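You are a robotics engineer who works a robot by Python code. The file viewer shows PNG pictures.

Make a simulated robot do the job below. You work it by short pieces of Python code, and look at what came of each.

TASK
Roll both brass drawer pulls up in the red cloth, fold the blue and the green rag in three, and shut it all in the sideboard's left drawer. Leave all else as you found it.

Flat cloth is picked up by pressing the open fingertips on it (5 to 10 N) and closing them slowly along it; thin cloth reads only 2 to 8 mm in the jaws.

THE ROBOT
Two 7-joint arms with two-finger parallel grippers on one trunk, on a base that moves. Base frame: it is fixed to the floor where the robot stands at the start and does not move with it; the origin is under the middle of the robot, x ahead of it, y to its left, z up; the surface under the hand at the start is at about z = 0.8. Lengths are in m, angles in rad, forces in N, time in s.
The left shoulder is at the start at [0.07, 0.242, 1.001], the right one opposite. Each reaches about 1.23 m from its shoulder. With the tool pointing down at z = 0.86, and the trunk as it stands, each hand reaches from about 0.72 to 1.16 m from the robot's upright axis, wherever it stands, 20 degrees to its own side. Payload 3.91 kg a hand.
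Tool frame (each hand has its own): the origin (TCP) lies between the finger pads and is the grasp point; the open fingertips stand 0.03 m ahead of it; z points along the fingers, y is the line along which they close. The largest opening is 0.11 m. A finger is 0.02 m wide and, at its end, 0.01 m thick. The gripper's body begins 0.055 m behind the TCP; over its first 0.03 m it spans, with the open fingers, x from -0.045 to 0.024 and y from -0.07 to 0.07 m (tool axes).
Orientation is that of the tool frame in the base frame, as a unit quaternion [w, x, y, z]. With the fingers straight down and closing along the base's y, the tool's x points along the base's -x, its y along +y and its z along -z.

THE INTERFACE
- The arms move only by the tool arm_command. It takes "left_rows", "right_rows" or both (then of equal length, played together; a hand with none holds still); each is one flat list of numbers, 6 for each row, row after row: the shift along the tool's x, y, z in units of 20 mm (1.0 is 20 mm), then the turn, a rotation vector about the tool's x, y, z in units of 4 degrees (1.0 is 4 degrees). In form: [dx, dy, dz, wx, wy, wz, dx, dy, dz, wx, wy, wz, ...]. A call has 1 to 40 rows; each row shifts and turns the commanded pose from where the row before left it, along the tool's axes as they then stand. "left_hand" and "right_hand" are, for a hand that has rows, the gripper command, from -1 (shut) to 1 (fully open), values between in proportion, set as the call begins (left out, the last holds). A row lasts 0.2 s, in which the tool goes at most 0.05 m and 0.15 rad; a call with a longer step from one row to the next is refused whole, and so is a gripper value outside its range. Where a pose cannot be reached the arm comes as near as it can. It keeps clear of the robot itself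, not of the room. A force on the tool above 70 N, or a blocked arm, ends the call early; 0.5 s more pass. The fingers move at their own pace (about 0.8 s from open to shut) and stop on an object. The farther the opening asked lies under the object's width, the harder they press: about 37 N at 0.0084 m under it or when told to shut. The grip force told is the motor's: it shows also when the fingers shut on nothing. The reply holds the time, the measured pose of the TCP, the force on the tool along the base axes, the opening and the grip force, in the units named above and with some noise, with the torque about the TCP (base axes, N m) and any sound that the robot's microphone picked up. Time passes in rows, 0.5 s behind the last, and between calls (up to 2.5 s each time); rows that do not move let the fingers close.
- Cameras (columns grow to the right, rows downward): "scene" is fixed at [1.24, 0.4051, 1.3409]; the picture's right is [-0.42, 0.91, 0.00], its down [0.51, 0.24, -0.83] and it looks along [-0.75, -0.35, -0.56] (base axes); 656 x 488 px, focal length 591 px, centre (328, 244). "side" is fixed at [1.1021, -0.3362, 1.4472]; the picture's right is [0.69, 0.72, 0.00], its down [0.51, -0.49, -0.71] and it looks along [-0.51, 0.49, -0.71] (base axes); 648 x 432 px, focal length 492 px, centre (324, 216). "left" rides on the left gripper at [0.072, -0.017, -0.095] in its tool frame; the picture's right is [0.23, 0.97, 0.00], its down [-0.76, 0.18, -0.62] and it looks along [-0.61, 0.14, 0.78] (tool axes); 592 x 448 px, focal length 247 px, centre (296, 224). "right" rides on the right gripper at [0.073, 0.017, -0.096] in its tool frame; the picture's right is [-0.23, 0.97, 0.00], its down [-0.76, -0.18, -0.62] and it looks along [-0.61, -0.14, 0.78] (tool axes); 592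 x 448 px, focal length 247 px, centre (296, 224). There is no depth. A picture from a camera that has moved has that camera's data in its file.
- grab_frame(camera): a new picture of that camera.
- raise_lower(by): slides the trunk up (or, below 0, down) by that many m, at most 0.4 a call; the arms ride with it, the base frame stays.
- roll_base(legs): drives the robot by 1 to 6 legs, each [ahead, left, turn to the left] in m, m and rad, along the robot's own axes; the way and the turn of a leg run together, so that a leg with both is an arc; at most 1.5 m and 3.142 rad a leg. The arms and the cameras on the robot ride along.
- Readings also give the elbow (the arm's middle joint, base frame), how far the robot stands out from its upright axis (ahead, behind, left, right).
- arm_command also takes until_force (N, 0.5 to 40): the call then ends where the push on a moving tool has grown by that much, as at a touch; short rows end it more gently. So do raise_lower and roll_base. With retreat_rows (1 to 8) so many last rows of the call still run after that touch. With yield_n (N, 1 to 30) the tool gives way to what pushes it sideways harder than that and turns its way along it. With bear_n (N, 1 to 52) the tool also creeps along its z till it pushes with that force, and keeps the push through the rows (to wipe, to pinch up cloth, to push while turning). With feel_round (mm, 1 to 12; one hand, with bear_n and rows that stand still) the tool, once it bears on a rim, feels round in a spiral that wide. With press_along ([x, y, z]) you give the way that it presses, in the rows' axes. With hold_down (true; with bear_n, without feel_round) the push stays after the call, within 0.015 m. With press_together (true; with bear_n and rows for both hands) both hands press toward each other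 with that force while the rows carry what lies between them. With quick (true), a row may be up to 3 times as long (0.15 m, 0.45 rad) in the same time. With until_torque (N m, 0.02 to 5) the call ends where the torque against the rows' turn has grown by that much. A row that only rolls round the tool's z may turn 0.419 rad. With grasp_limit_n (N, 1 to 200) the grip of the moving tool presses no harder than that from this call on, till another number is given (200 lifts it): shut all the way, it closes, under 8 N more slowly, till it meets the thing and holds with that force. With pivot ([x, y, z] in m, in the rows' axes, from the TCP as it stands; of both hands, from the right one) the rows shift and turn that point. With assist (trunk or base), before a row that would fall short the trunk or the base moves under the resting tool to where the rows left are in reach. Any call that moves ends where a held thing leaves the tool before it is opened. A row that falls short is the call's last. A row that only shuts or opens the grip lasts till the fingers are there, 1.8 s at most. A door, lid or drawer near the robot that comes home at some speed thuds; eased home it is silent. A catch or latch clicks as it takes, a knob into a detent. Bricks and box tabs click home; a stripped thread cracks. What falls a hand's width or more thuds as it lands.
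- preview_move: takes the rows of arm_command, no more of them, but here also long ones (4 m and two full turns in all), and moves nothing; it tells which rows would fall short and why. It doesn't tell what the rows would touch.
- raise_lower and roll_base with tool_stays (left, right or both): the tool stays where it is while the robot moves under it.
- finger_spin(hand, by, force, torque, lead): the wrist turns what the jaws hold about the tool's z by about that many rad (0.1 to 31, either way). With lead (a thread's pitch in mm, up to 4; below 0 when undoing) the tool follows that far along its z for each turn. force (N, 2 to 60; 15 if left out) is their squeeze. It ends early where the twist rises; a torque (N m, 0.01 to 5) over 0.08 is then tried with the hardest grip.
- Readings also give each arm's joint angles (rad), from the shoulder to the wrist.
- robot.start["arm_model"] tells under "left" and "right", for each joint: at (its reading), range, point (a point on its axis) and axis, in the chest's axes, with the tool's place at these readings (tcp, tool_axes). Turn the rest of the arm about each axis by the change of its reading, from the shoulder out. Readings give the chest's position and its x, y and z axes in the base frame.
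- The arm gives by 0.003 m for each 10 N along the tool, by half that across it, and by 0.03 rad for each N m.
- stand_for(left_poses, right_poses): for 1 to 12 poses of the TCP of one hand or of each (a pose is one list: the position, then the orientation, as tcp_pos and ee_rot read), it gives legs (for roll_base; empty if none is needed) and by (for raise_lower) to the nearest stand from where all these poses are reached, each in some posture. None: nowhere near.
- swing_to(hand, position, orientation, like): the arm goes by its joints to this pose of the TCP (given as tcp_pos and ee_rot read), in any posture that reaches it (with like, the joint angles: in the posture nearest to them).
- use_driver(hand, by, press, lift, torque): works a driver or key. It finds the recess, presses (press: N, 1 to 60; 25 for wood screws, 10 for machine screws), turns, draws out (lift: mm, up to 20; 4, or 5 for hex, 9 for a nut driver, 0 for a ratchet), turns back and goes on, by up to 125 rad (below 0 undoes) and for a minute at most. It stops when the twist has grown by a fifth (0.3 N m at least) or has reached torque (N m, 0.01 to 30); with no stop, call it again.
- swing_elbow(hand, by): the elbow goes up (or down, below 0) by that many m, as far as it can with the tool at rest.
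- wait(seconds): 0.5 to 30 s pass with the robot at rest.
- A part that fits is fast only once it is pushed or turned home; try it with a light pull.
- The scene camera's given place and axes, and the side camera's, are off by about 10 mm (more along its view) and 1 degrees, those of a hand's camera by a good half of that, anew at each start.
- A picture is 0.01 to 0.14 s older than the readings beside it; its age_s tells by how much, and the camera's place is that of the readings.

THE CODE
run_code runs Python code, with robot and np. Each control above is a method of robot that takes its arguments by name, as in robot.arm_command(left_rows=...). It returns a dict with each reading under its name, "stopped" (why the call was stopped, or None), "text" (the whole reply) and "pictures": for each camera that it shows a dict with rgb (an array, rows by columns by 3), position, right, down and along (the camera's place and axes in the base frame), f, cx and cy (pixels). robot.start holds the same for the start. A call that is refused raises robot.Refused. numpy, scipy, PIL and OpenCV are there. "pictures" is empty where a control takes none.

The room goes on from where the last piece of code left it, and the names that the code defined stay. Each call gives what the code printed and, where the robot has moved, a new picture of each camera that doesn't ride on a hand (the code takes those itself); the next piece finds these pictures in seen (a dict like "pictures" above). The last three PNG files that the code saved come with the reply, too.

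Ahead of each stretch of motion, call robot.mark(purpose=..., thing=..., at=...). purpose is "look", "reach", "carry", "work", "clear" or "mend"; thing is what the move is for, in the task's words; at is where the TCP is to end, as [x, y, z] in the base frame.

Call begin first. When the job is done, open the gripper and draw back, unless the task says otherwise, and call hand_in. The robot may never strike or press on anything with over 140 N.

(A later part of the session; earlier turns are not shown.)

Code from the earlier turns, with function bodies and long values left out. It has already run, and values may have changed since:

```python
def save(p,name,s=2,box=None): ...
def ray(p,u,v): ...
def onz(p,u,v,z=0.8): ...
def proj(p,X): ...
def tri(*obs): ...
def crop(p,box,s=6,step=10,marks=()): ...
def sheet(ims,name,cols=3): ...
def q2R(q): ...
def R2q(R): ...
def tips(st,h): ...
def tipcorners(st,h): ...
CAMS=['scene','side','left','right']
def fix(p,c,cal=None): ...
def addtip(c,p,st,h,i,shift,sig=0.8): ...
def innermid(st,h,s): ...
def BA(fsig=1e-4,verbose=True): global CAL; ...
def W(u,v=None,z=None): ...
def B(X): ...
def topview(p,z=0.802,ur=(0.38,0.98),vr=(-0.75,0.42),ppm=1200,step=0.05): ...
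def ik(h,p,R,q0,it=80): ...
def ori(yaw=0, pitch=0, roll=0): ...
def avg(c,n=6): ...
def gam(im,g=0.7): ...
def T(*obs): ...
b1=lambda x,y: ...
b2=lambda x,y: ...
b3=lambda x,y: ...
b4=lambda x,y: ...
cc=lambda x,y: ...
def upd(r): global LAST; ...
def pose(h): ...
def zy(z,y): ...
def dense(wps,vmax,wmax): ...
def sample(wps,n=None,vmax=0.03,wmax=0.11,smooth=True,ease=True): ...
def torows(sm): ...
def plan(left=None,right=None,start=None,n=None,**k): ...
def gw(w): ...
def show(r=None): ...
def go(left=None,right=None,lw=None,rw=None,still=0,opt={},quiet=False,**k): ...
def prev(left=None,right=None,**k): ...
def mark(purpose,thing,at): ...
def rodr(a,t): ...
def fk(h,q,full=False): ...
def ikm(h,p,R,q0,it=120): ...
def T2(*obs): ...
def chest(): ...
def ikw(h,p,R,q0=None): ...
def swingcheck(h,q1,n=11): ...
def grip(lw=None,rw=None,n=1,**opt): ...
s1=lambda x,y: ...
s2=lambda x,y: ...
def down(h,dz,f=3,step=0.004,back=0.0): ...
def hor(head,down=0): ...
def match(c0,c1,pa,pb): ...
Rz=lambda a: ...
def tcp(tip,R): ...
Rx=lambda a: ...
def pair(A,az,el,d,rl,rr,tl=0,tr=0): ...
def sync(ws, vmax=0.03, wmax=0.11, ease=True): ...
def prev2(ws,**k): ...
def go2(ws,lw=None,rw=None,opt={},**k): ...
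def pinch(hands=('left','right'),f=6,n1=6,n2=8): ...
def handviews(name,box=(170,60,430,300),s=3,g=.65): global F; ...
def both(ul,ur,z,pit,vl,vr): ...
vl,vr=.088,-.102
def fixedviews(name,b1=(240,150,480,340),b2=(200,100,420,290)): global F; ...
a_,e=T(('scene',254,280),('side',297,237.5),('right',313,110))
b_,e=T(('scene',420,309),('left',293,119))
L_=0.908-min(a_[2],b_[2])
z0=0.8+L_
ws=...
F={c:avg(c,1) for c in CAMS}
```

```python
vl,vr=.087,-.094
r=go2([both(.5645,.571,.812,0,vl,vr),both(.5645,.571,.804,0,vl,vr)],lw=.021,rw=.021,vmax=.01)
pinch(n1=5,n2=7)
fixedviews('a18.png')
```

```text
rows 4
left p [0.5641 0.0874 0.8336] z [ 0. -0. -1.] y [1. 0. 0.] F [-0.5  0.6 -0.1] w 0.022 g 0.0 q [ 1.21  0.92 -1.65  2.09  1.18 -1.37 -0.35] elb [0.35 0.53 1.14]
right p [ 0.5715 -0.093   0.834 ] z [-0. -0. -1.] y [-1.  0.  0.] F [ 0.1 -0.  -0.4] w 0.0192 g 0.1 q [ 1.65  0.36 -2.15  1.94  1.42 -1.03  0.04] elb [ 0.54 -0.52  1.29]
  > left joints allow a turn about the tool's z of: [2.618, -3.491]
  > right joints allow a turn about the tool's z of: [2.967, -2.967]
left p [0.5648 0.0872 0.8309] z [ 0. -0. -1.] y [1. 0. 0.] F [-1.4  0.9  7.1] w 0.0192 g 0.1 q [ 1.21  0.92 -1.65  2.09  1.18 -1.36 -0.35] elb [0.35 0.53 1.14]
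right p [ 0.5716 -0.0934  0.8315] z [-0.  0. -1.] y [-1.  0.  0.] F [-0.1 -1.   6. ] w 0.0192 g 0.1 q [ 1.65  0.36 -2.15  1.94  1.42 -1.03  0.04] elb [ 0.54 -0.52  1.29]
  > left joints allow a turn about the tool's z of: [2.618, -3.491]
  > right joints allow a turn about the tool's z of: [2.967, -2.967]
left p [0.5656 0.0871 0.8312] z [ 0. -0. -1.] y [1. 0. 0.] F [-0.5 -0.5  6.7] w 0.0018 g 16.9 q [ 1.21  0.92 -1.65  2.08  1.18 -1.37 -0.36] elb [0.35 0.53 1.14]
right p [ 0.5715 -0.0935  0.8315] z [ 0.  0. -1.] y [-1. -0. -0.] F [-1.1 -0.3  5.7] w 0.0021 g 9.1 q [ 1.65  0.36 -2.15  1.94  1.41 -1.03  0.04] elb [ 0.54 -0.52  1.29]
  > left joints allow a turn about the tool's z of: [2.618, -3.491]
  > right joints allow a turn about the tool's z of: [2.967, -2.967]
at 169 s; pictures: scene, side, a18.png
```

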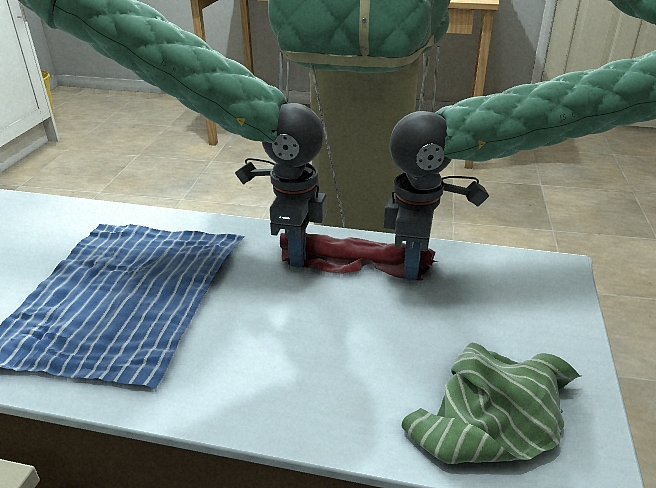

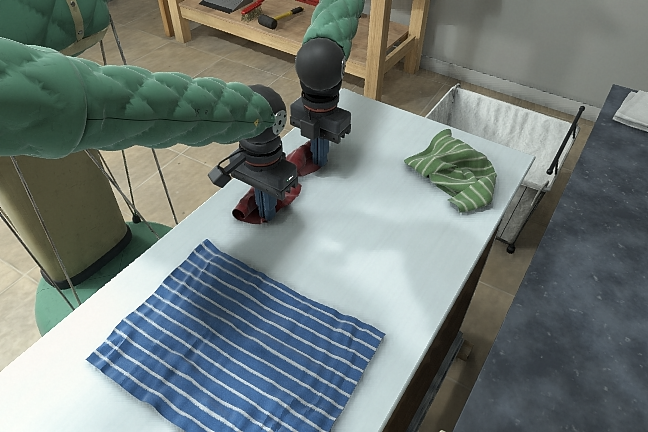

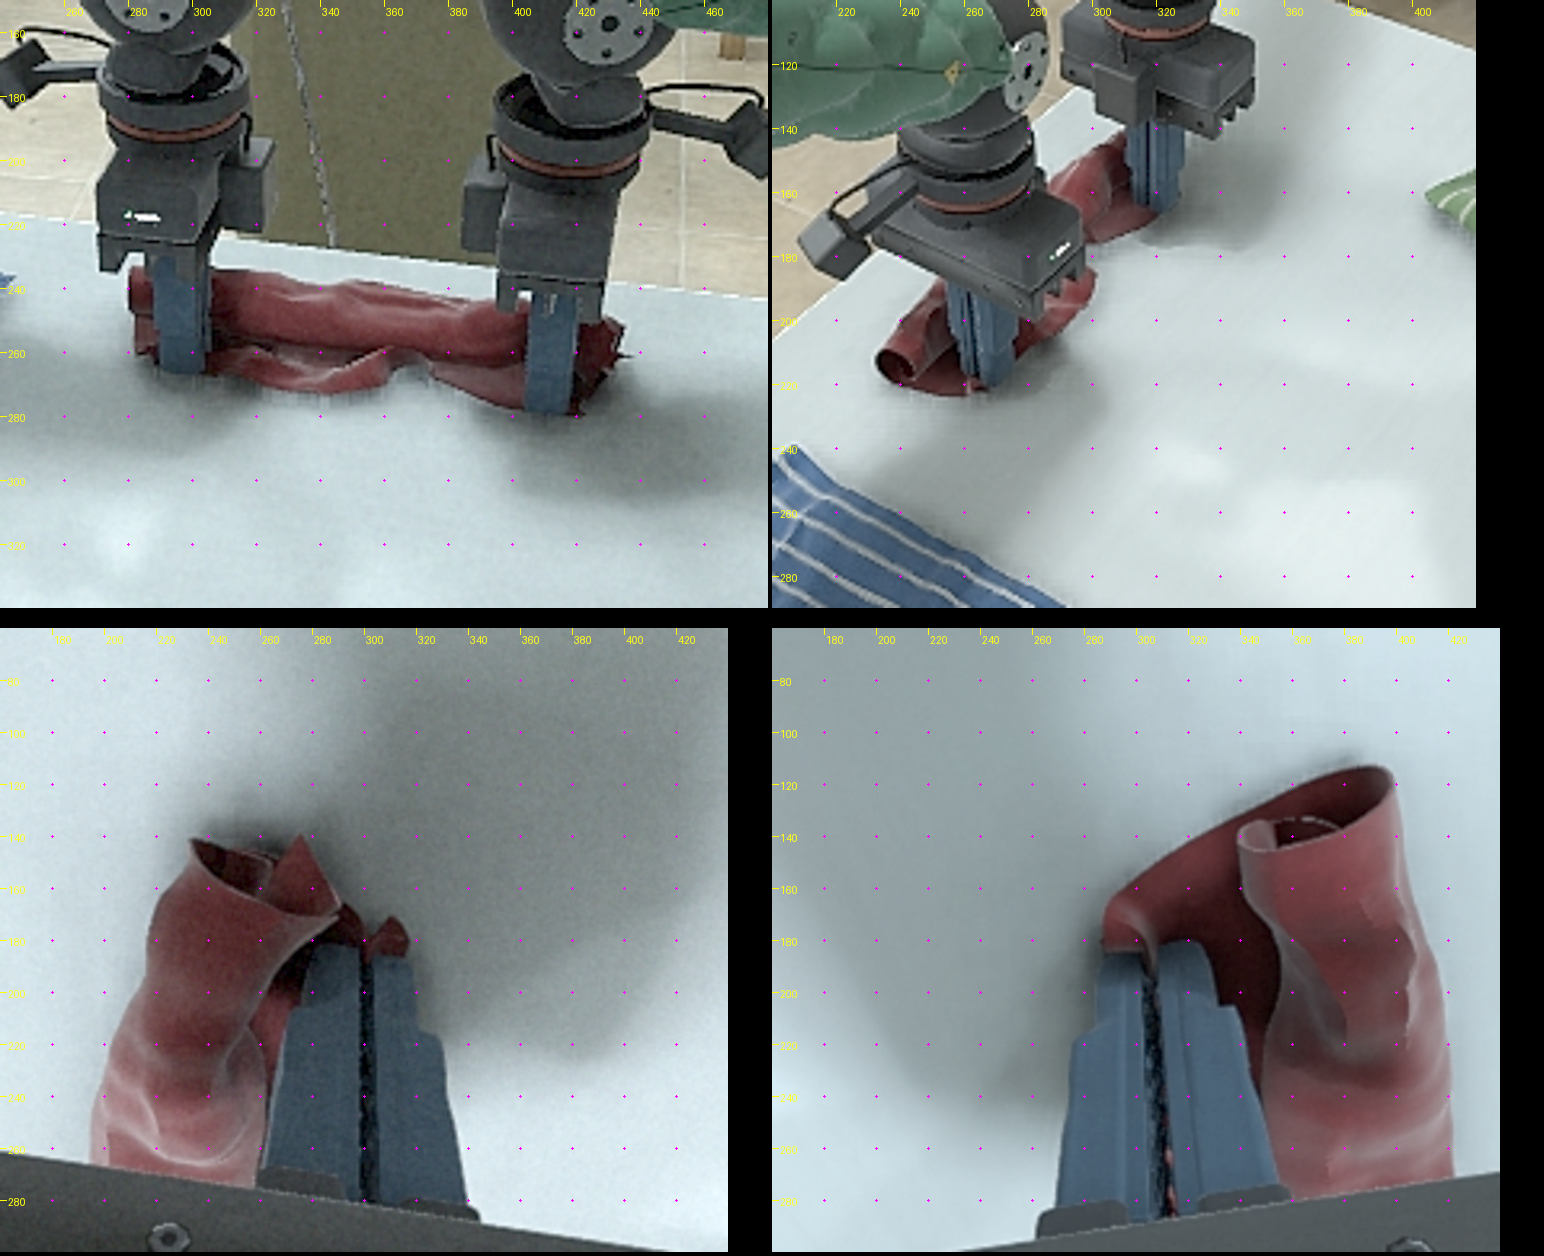

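```python
ws=[both(.566,.571,.812,3,.092,-.099),both(.558,.56,.826,14,.102,-.11),both(.542,.542,.832,26,.104,-.113),both(.528,.528,.828,36,.104,-.113)]
prev2(ws,vmax=.008,wmax=.08)
mark('work','red cloth',(.51,.104,.85))
r=go2(ws,lw=0,rw=0,opt=dict(grasp_limit_n=200),vmax=.008,wmax=.08)
fixedviews('a19.png')
```

```text
12 rows; tip distance [0.181 0.217] every row is in reach
rows 12
left p [0.5094 0.102  0.8514] z [ 0.58 -0.   -0.81] y [0.81 0.   0.58] F [-0.3 -3.7  0.1] w 0.0018 g 16.6 q [ 1.09  1.06 -1.72  2.39  0.34 -1.31 -0.02] elb [0.28 0.57 1.13]
right p [ 0.5097 -0.1118  0.8505] z [ 0.59 -0.   -0.81] y [-0.81  0.   -0.59] F [ 1.   4.6 -1.2] w 0.0018 g 36.6 q [ 1.62  0.33 -2.25  2.25  0.58 -1.39  0.67] elb [ 0.55 -0.51  1.27]
  > left joints allow a turn about the tool's z of: [3.491, -4.538]
  > right joints allow a turn about the tool's z of: [4.189, -4.014]
at 172 s; pictures: scene, side, a19.png
```

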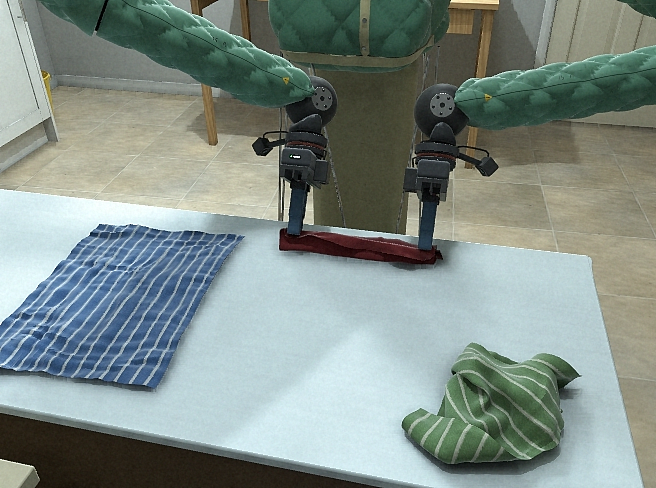

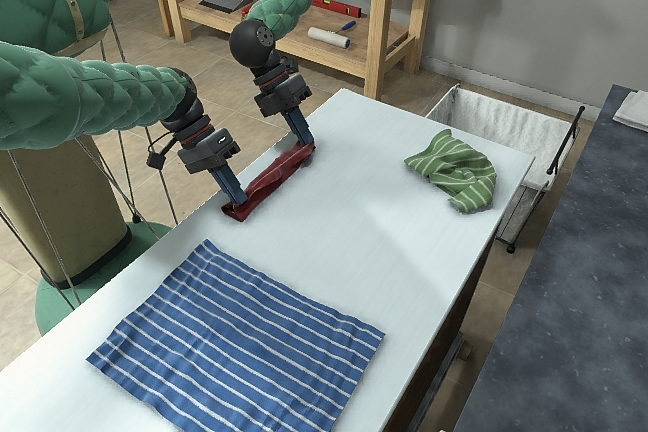

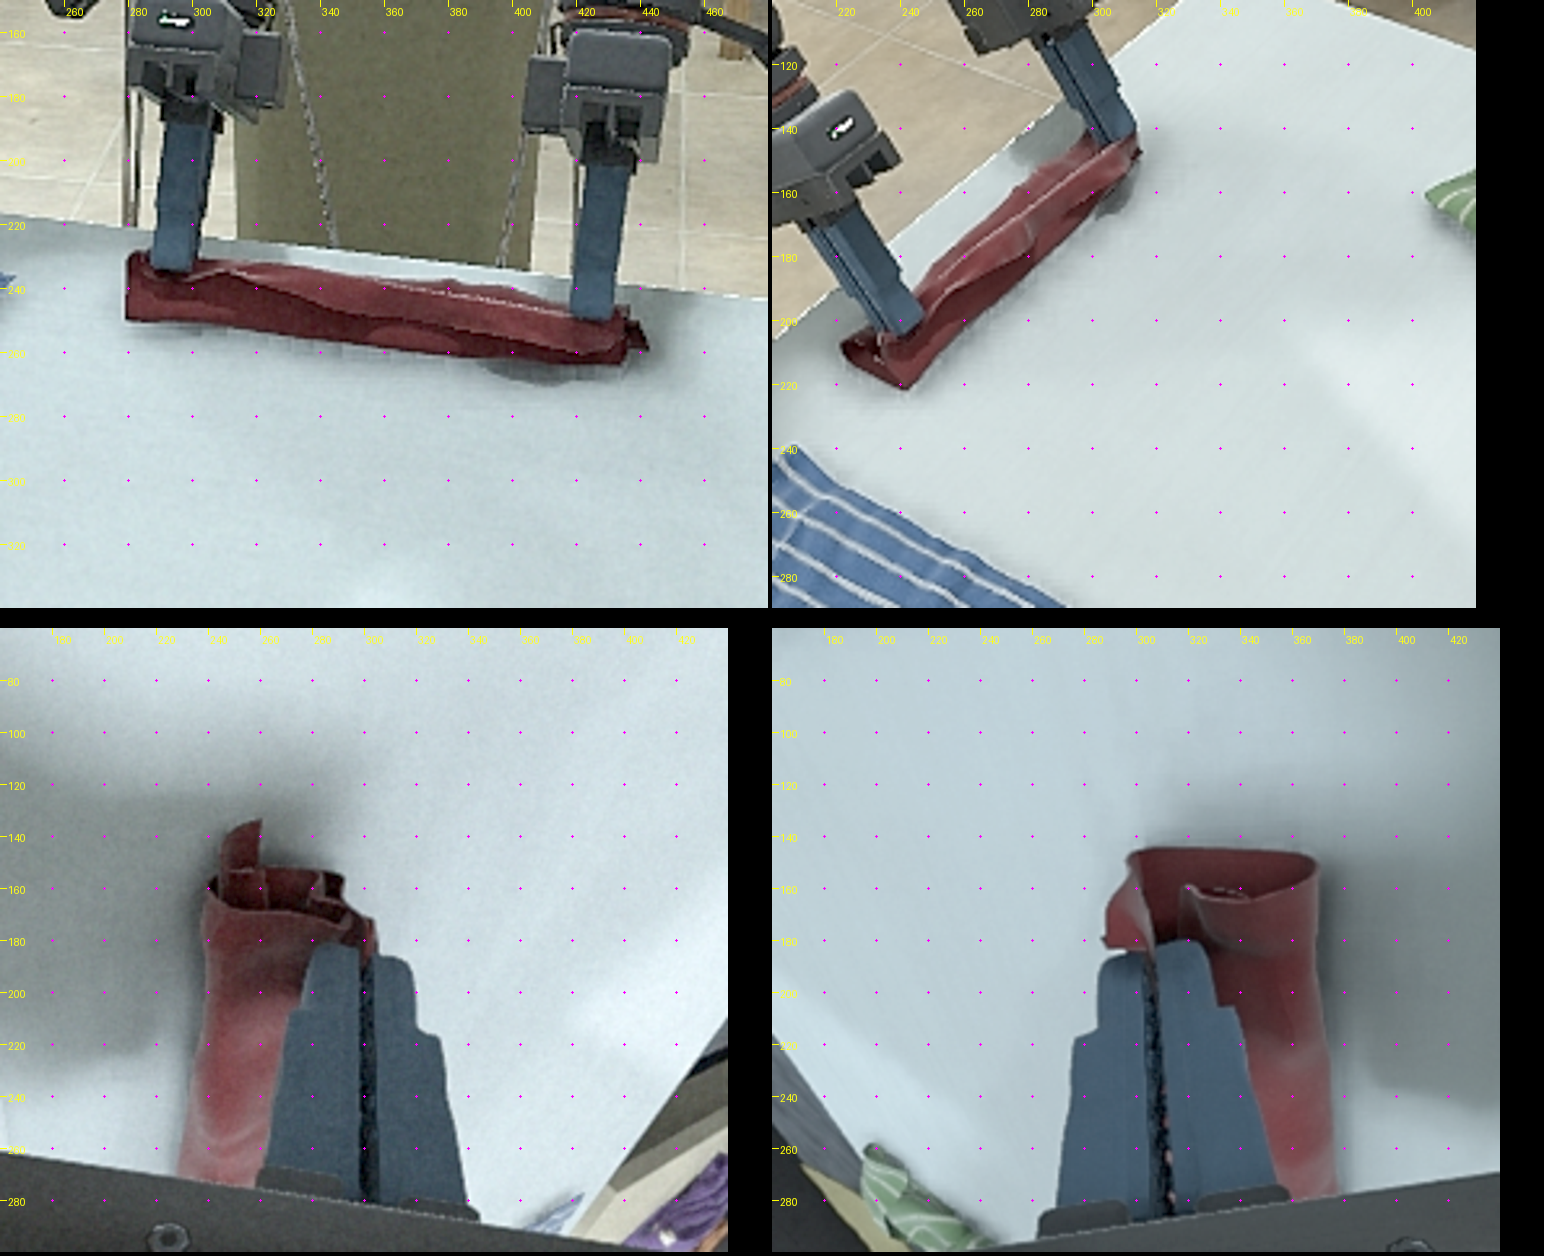

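```python
r=go2([both(.521,.521,.822,40,.102,-.111),both(.516,.516,.814,42,.1015,-.1105)],vmax=.005)
r=grip(lw=.012,rw=.012)
mark('reach','blue rag',(.545,-.24,.832))
r=go2([both(.504,.504,.828,42,.1015,-.1105),both(.51,.51,.862,30,.06,-.15),both(.54,.54,.875,8,-.12,-.33),both(.545,.548,.85,0,-.225,-.43)],vmax=.035,wmax=.12)
F={c:avg(c,2) for c in CAMS}
sheet([gam(crop(F['scene'],(265,215,455,285),7,20)),gam(crop(F['side'],(205,125,335,235),6,20))],'a20.png',1)
sheet([topview(F[c],z=.803,ur=(.46,.92),vr=(-.52,-.16),ppm=1700,step=.02) for c in CAMS],'b20.png',2)
```

```text
rows 5
left p [0.4957 0.103  0.8358] z [ 0.67 -0.   -0.74] y [ 0.74 -0.    0.67] F [-0.6 -3.2  0. ] w 0.0018 g 16.6 q [ 1.02  1.06 -1.74  2.4   0.13 -1.32  0.04] elb [0.27 0.58 1.11]
right p [ 0.4963 -0.1103  0.8359] z [ 0.67  0.   -0.74] y [-0.74  0.   -0.67] F [ 1.4  4.6 -0.8] w 0.0018 g 36.8 q [ 1.53  0.33 -2.24  2.26  0.43 -1.52  0.69] elb [ 0.55 -0.51  1.23]
  > left joints allow a turn about the tool's z of: [3.491, -4.538]
  > right joints allow a turn about the tool's z of: [4.189, -4.014]
left p [0.4962 0.1033 0.8356] z [ 0.67  0.01 -0.74] y [ 0.74 -0.    0.67] F [-0.3  0.2  1.2] w 0.0115 g 0.0 q [ 1.02  1.06 -1.74  2.4   0.12 -1.33  0.05] elb [0.27 0.57 1.11]
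right p [ 0.4965 -0.1115  0.8364] z [ 0.67 -0.   -0.74] y [-0.74 -0.01 -0.67] F [1.  1.4 0. ] w 0.0115 g 0.0 q [ 1.54  0.33 -2.24  2.26  0.44 -1.52  0.68] elb [ 0.55 -0.51  1.23]
  > left joints allow a turn about the tool's z of: [3.491, -4.538]
  > right joints allow a turn about the tool's z of: [4.189, -4.014]
rows 12
left p [ 0.5456 -0.2244  0.8789] z [-0.    0.01 -1.  ] y [ 1.  0. -0.] F [-0.2  0.3 -0.1] w 0.0119 g 0.1 q [ 1.17  0.35 -1.53  1.94  1.18 -1.61 -0.  ] elb [0.5  0.28 1.07]
right p [ 0.5475 -0.4301  0.8775] z [ 0.    0.01 -1.  ] y [-1.  0. -0.] F [ 0.   0.  -0.4] w 0.0119 g 0.1 q [ 1.69  1.07 -2.15  2.17  1.34 -1.15 -0.43] elb [ 0.31 -0.82  1.28]
  > left joints allow a turn about the tool's z of: [2.967, -3.142]
  > right joints allow a turn about the tool's z of: [3.491, -2.618]
at 178 s; pictures: scene, side, a20.png, b20.png
```

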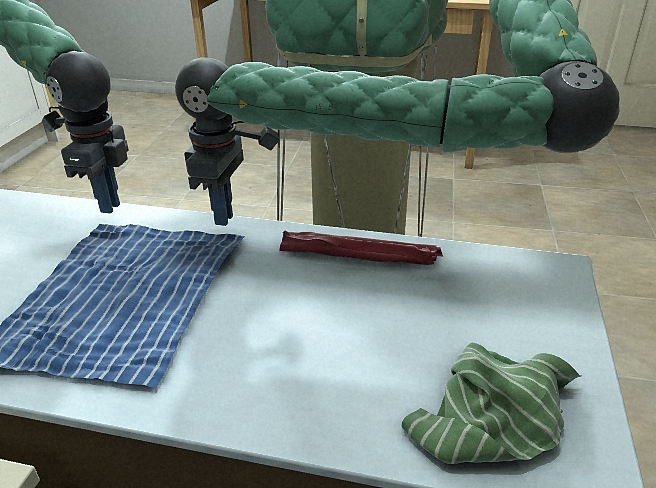

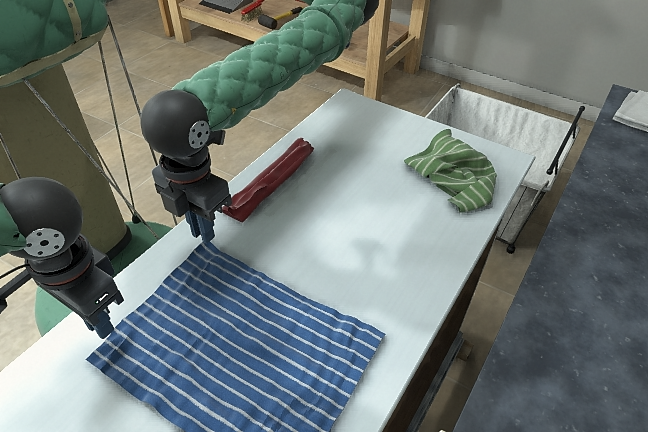

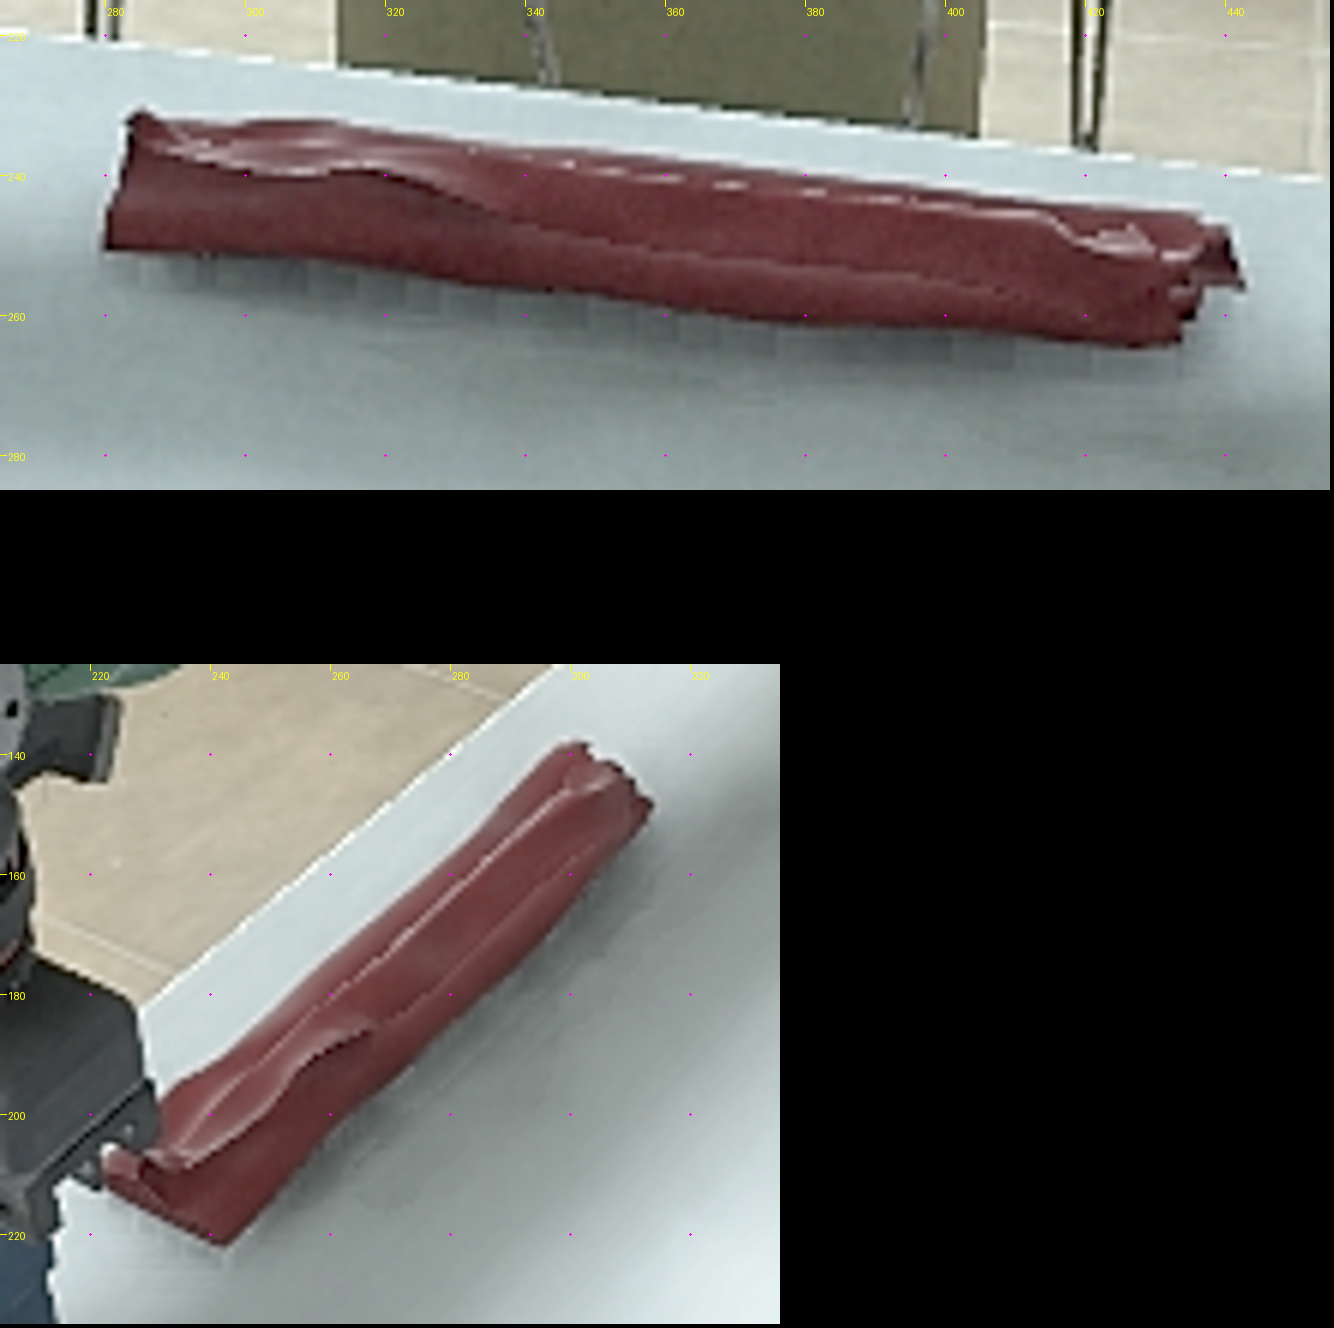

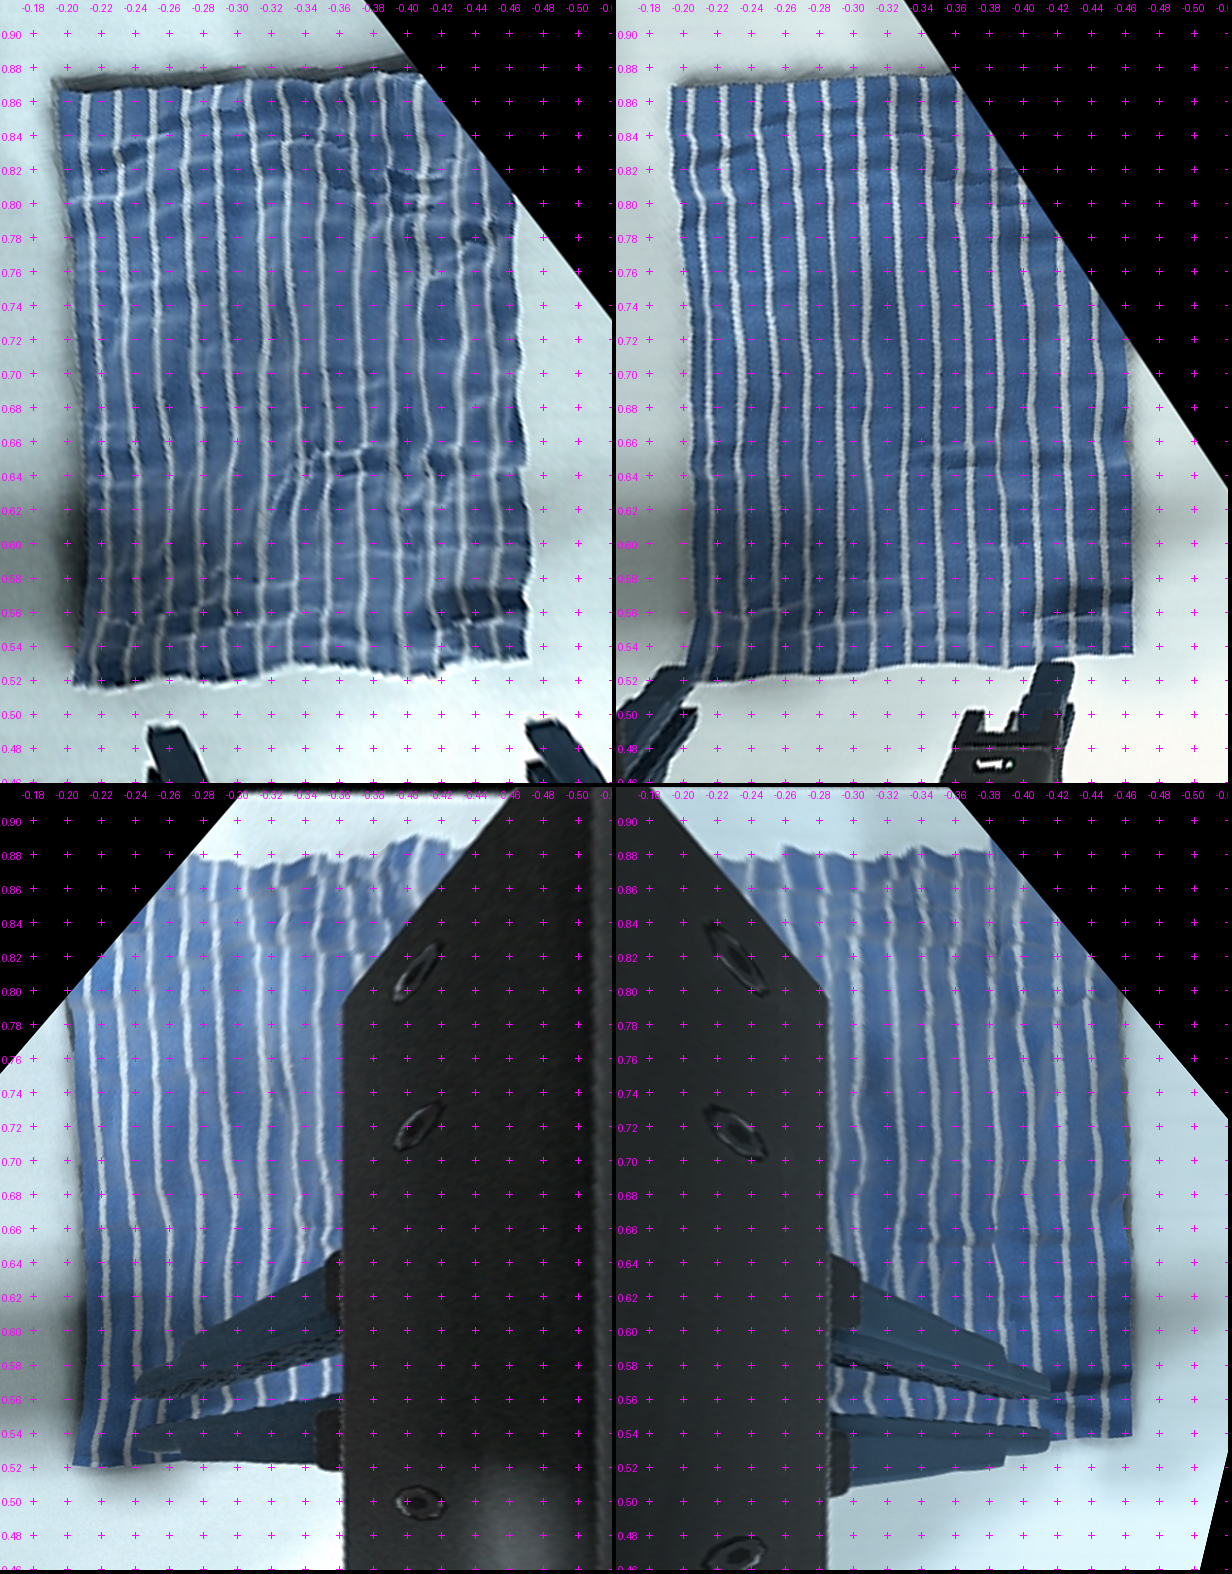

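```python
vl,vr=-.228,-.445
r=go2([both(.536,.549,.825,0,vl,vr),both(.5345,.5495,.811,0,vl,vr)],lw=.02,rw=.02,vmax=.015)
F={c:avg(c,1) for c in CAMS}
sheet([topview(F['left'],z=.803,ur=(.49,.59),vr=(-.29,-.17),ppm=5000,step=.01),topview(F['right'],z=.803,ur=(.49,.59),vr=(-.51,-.39),ppm=5000,step=.01)],'a21.png',2)
```

```text
rows 4
left p [ 0.534  -0.2285  0.8412] z [-0. -0. -1.] y [ 1.   -0.01 -0.  ] F [-0.5  0.5  0.3] w 0.0199 g 0.1 q [ 1.13  0.35 -1.57  1.93  1.13 -1.57 -0.01] elb [0.49 0.27 1.05]
right p [ 0.5494 -0.4454  0.8411] z [-0. -0. -1.] y [-1.  0.  0.] F [ 0.3 -0.5 -0.1] w 0.0199 g 0.1 q [ 1.64  1.07 -2.16  2.13  1.29 -1.11 -0.45] elb [ 0.31 -0.82  1.27]
  > left joints allow a turn about the tool's z of: [3.142, -3.316]
  > right joints allow a turn about the tool's z of: [3.491, -2.443]
at 179 s; pictures: scene, side, a21.png
```

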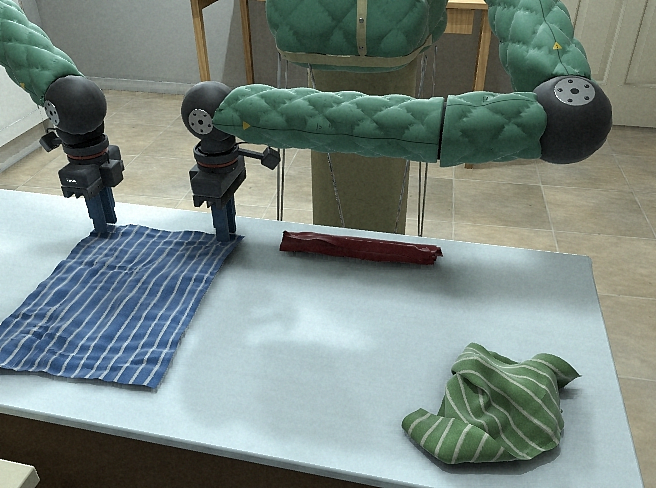

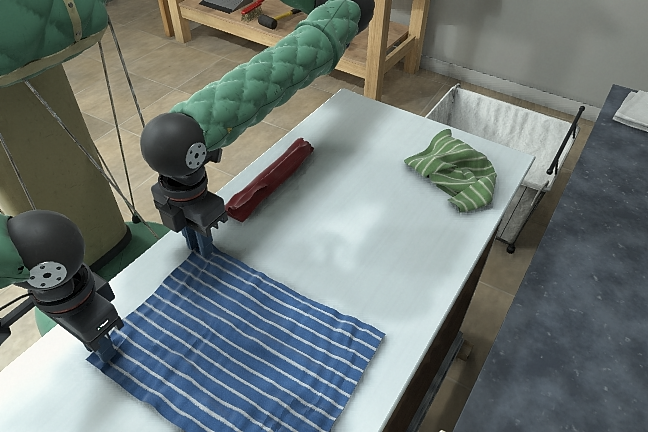

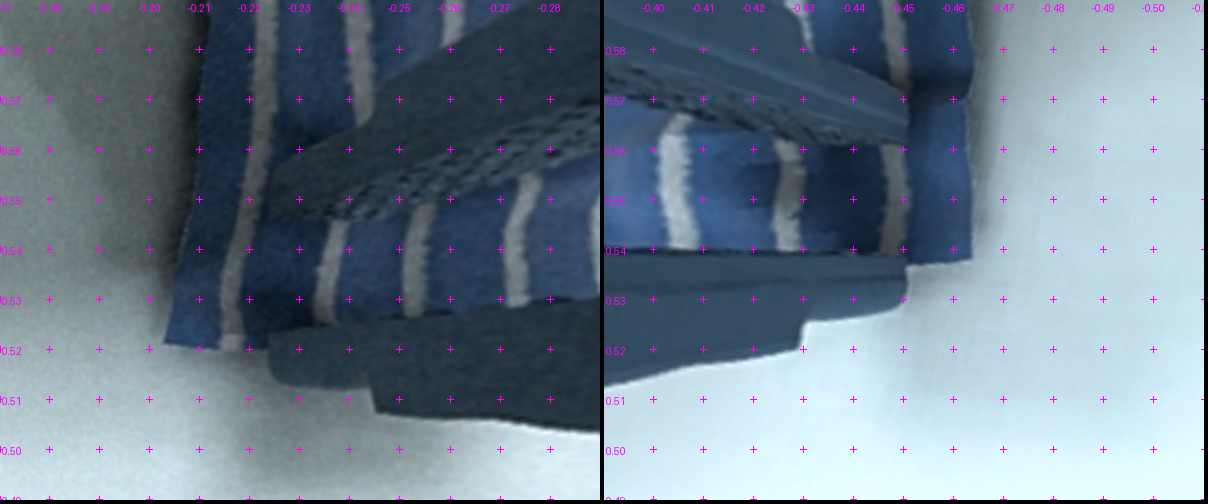

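```python
r=go2([both(.5345,.5505,.8035,0,vl,vr)],vmax=.008)
pinch(n1=5,n2=7)
handviews('h7.png',(220,110,380,260),4.5)
def arc(ul,ur,vl,vr,span,dv=0,pe=48,sg=1):
    pts=[(.03,.016,.04),(.22,.06,.2),(.52,.08,.5),(.83,.052,.82),(.97,.021,.97),(1,.011,1)]
    return [both(ul+sg*span*a,ur+sg*span*a,.8+h*(span/.18 if h>.03 else 1),-sg*pe*k,vl+dv*a,vr+dv*a) for a,h,k in pts]
ws=arc(.5345,.5505,vl,vr,.18,.008)
prev2(ws,vmax=.018)
```

```text
rows 2
left p [ 0.5344 -0.2279  0.8339] z [-0. -0. -1.] y [ 1.  0. -0.] F [-0.5  0.1 -0.2] w 0.0199 g 0.0 q [ 1.12  0.35 -1.57  1.92  1.12 -1.57 -0.  ] elb [0.49 0.27 1.05]
right p [ 0.55   -0.4455  0.8331] z [-0. -0. -1.] y [-1.  0.  0.] F [0.1 0.3 0.1] w 0.0199 g 0.0 q [ 1.62  1.07 -2.16  2.12  1.28 -1.1  -0.45] elb [ 0.32 -0.82  1.27]
  > left joints allow a turn about the tool's z of: [3.142, -3.316]
  > right joints allow a turn about the tool's z of: [3.491, -2.618]
left p [ 0.5348 -0.2279  0.8309] z [-0. -0. -1.] y [ 1.  0. -0.] F [-0.2  1.1  5.9] w 0.0199 g 0.1 q [ 1.12  0.35 -1.57  1.92  1.11 -1.56 -0.  ] elb [0.49 0.27 1.04]
right p [ 0.5506 -0.4447  0.8315] z [ 0.  0. -1.] y [-1. -0.  0.] F [-0.7 -1.   8. ] w 0.0199 g 0.0 q [ 1.62  1.06 -2.16  2.11  1.28 -1.1  -0.46] elb [ 0.32 -0.82  1.26]
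  > left joints allow a turn about the tool's z of: [3.142, -3.316]
  > right joints allow a turn about the tool's z of: [3.491, -2.618]
left p [ 0.5347 -0.2281  0.8309] z [ 0.  0. -1.] y [1. 0. 0.] F [-0.4  1.2  5.7] w 0.0 g 26.9 q [ 1.12  0.35 -1.57  1.92  1.11 -1.57 -0.  ] elb [0.49 0.27 1.04]
right p [ 0.5509 -0.4445  0.8315] z [ 0.  0. -1.] y [-1. -0. -0.] F [-0.7 -0.7  6.6] w 0.0007 g 1.6 q [ 1.62  1.07 -2.15  2.11  1.28 -1.09 -0.46] elb [ 0.32 -0.82  1.26]
  > left joints allow a turn about the tool's z of: [3.142, -3.316]
  > right joints allow a turn about the tool's z of: [3.491, -2.618]
17 rows; tip distance [0.217 0.218] every row is in reach
at 188 s; pictures: scene, side, h7.png
```

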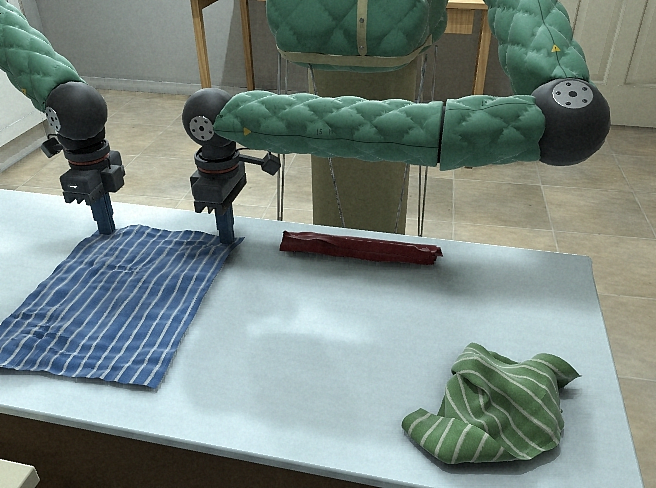

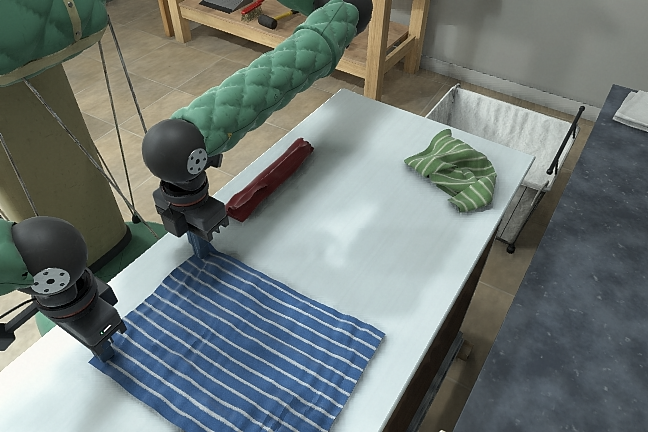

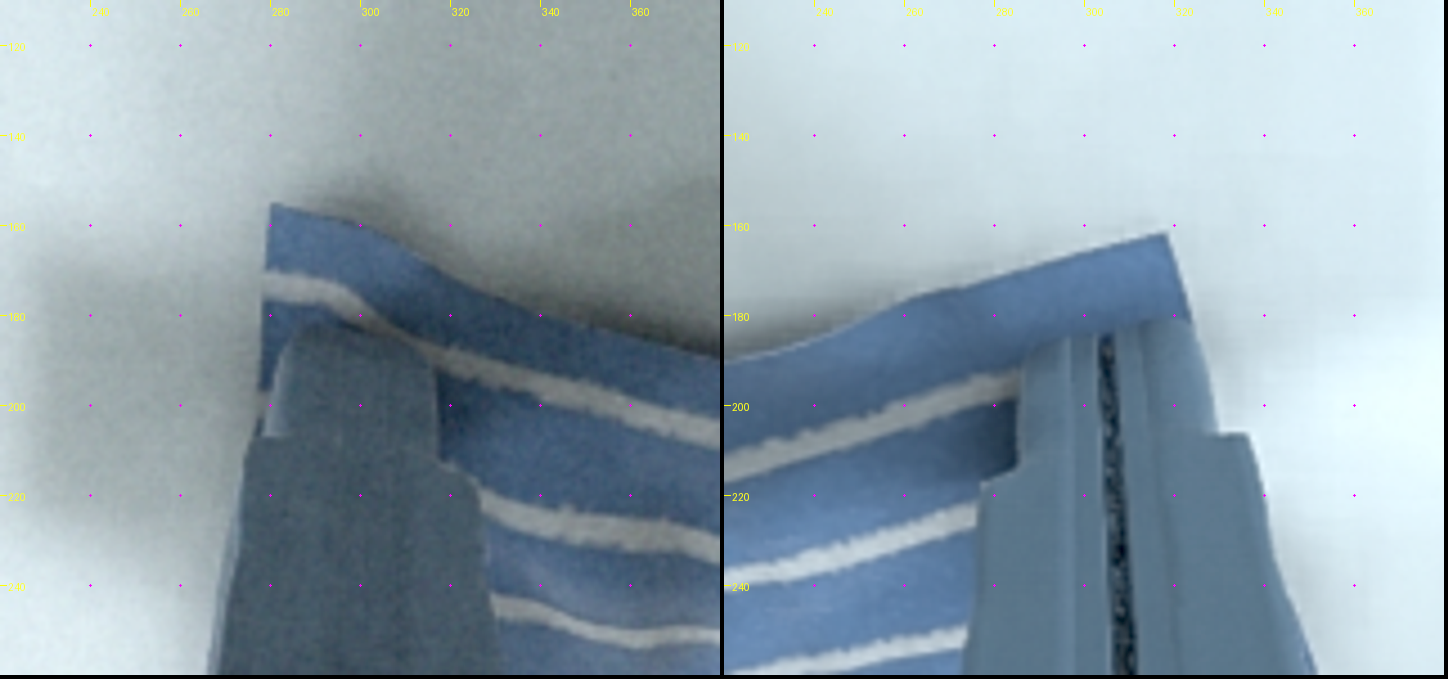

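```python
mark('mend','blue rag',(.549,-.228,.831))
r=go2([both(.536,.552,.812,0,vl,vr)],vmax=.008)
r=go2([both(.545,.561,.814,0,vl,vr),both(.549,.566,.811,0,vl,vr),both(.549,.566,.8035,0,vl,vr)],lw=.04,rw=.04,vmax=.006)
pinch(f=8,n1=5,n2=9)
handviews('h8.png',(220,110,380,260),4.5)
```

```text
rows 2
left p [ 0.5353 -0.2268  0.8399] z [-0.   -0.01 -1.  ] y [ 1.  0. -0.] F [-0.4  0.3 -0.1] w 0.0 g 27.6 q [ 1.13  0.35 -1.56  1.93  1.12 -1.57 -0.01] elb [0.49 0.28 1.05]
right p [ 0.5509 -0.4454  0.8403] z [ 0. -0. -1.] y [-1. -0. -0.] F [-0.2  0.3 -0.7] w 0.0003 g 0.1 q [ 1.63  1.08 -2.15  2.12  1.28 -1.11 -0.46] elb [ 0.31 -0.82  1.27]
  > left joints allow a turn about the tool's z of: [3.142, -3.316]
  > right joints allow a turn about the tool's z of: [3.491, -2.443]
rows 5
left p [ 0.5495 -0.2293  0.8331] z [ 0.    0.01 -1.  ] y [1. 0. 0.] F [-0.7  0.3  0.3] w 0.0399 g 0.1 q [ 1.13  0.34 -1.56  1.89  1.12 -1.57 -0.03] elb [0.49 0.27 1.05]
right p [ 0.5663 -0.4451  0.8328] z [-0.01 -0.   -1.  ] y [-1.   -0.    0.01] F [ 0.  -0.4  0.2] w 0.0403 g 0.0 q [ 1.61  1.05 -2.14  2.08  1.31 -1.11 -0.48] elb [ 0.32 -0.82  1.26]
  > left joints allow a turn about the tool's z of: [2.967, -3.316]
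  > right joints allow a turn about the tool's z of: [3.491, -2.443]
left p [ 0.5492 -0.229   0.8309] z [ 0.  0. -1.] y [1. 0. 0.] F [-2.3  1.7  9.3] w 0.0399 g 0.3 q [ 1.12  0.34 -1.57  1.88  1.12 -1.56 -0.03] elb [0.49 0.27 1.05]
right p [ 0.5661 -0.4449  0.8315] z [-0. -0. -1.] y [-1. -0.  0.] F [-1.1 -1.4  9.3] w 0.0403 g 0.1 q [ 1.61  1.05 -2.14  2.08  1.3  -1.1  -0.48] elb [ 0.32 -0.82  1.26]
  > left joints allow a turn about the tool's z of: [2.967, -3.316]
  > right joints allow a turn about the tool's z of: [3.491, -2.443]
left p [ 0.5493 -0.229   0.8309] z [ 0.  0. -1.] y [ 1. -0.  0.] F [-0.4  1.7  9.1] w 0.0105 g 7.7 q [ 1.12  0.34 -1.57  1.89  1.12 -1.56 -0.04] elb [0.49 0.27 1.05]
right p [ 0.5668 -0.4449  0.8316] z [-0.  0. -1.] y [-1.    0.01  0.  ] F [-0.1  0.1  6.3] w 0.0109 g 9.2 q [ 1.6   1.05 -2.13  2.08  1.3  -1.1  -0.48] elb [ 0.32 -0.82  1.26]
  > left joints allow a turn about the tool's z of: [2.967, -3.316]
  > right joints allow a turn about the tool's z of: [3.491, -2.443]
at 196 s; pictures: scene, side, h8.png
```

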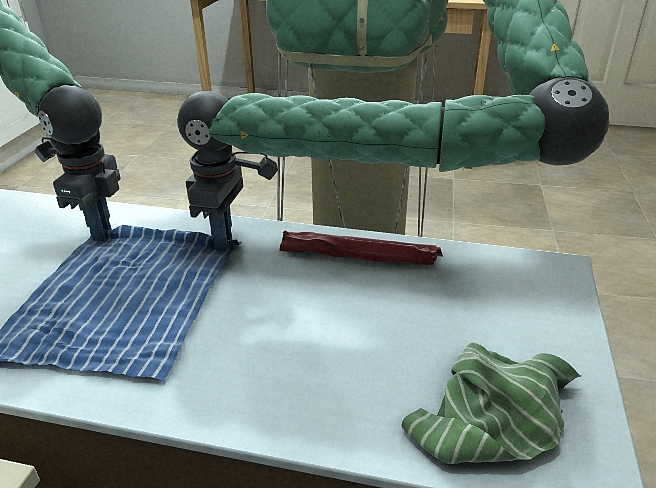

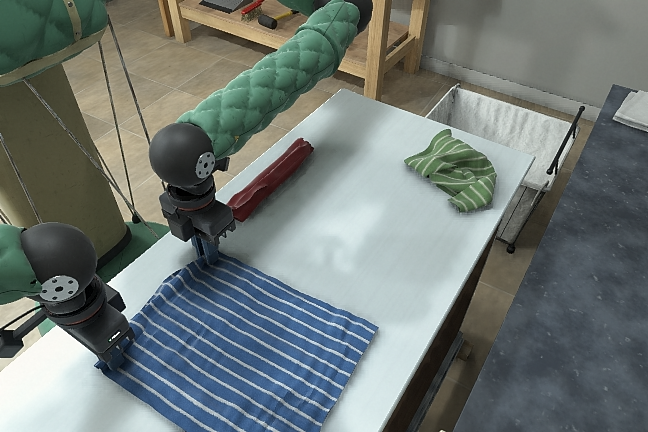

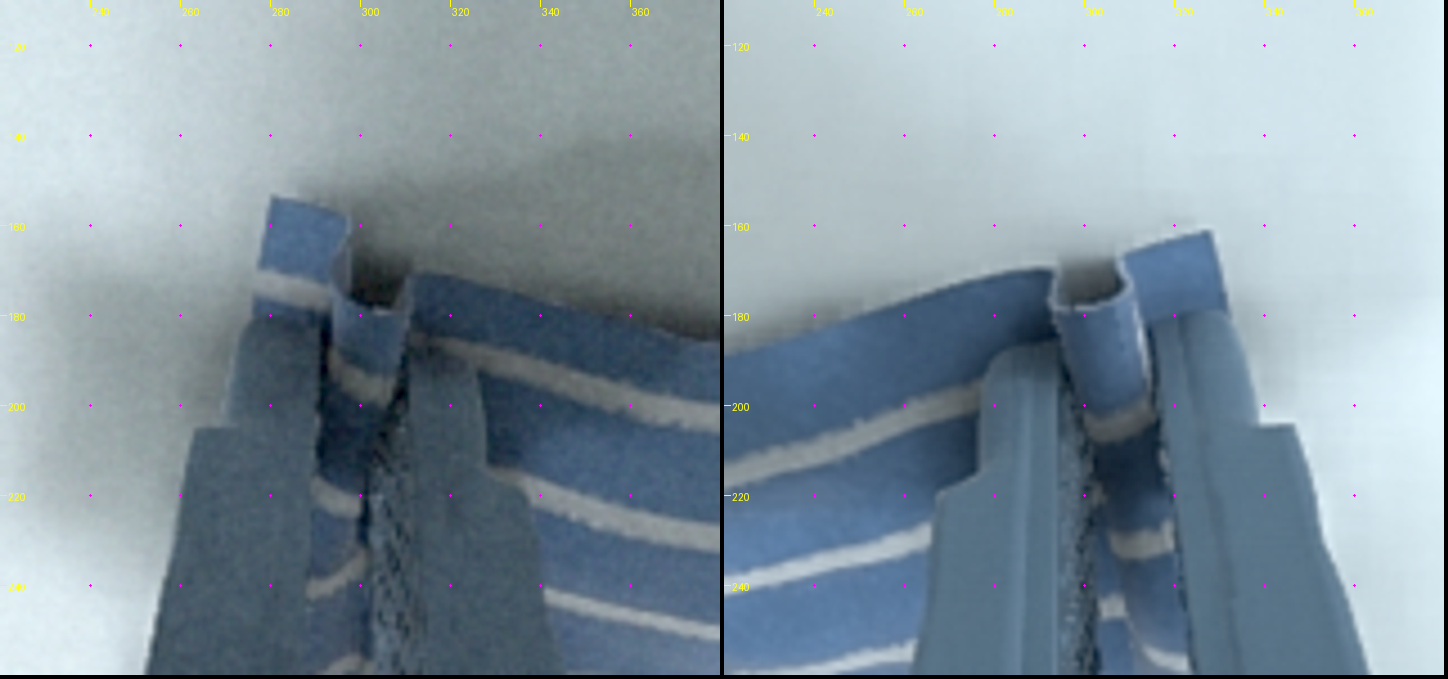

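```python
r=upd(robot.arm_command(left_rows=[0.]*30,right_rows=[0.]*30,left_hand=-1,right_hand=-1,bear_n=3,grasp_limit_n=13));show(r)
handviews('h9.png',(220,110,380,260),4.5)
sheet([topview(F[c],z=.803,ur=(.46,.92),vr=(-.52,-.16),ppm=1700,step=.02) for c in ('scene','side')],'b22.png',2)
```

```text
left p [ 0.5493 -0.2291  0.831 ] z [ 0.  0. -1.] y [ 1.   -0.01  0.  ] F [0.1 1.  4.2] w 0.0091 g 17.3 q [ 1.12  0.34 -1.57  1.89  1.11 -1.56 -0.04] elb [0.49 0.27 1.05]
right p [ 0.5662 -0.4453  0.8318] z [-0.    0.01 -1.  ] y [-1.    0.01  0.  ] F [0.4 0.1 1.2] w 0.0101 g 13.4 q [ 1.6   1.06 -2.13  2.08  1.3  -1.1  -0.48] elb [ 0.32 -0.82  1.26]
  > left joints allow a turn about the tool's z of: [2.967, -3.316]
  > right joints allow a turn about the tool's z of: [3.491, -2.443]
at 197 s; pictures: scene, side, h9.png, b22.png
```

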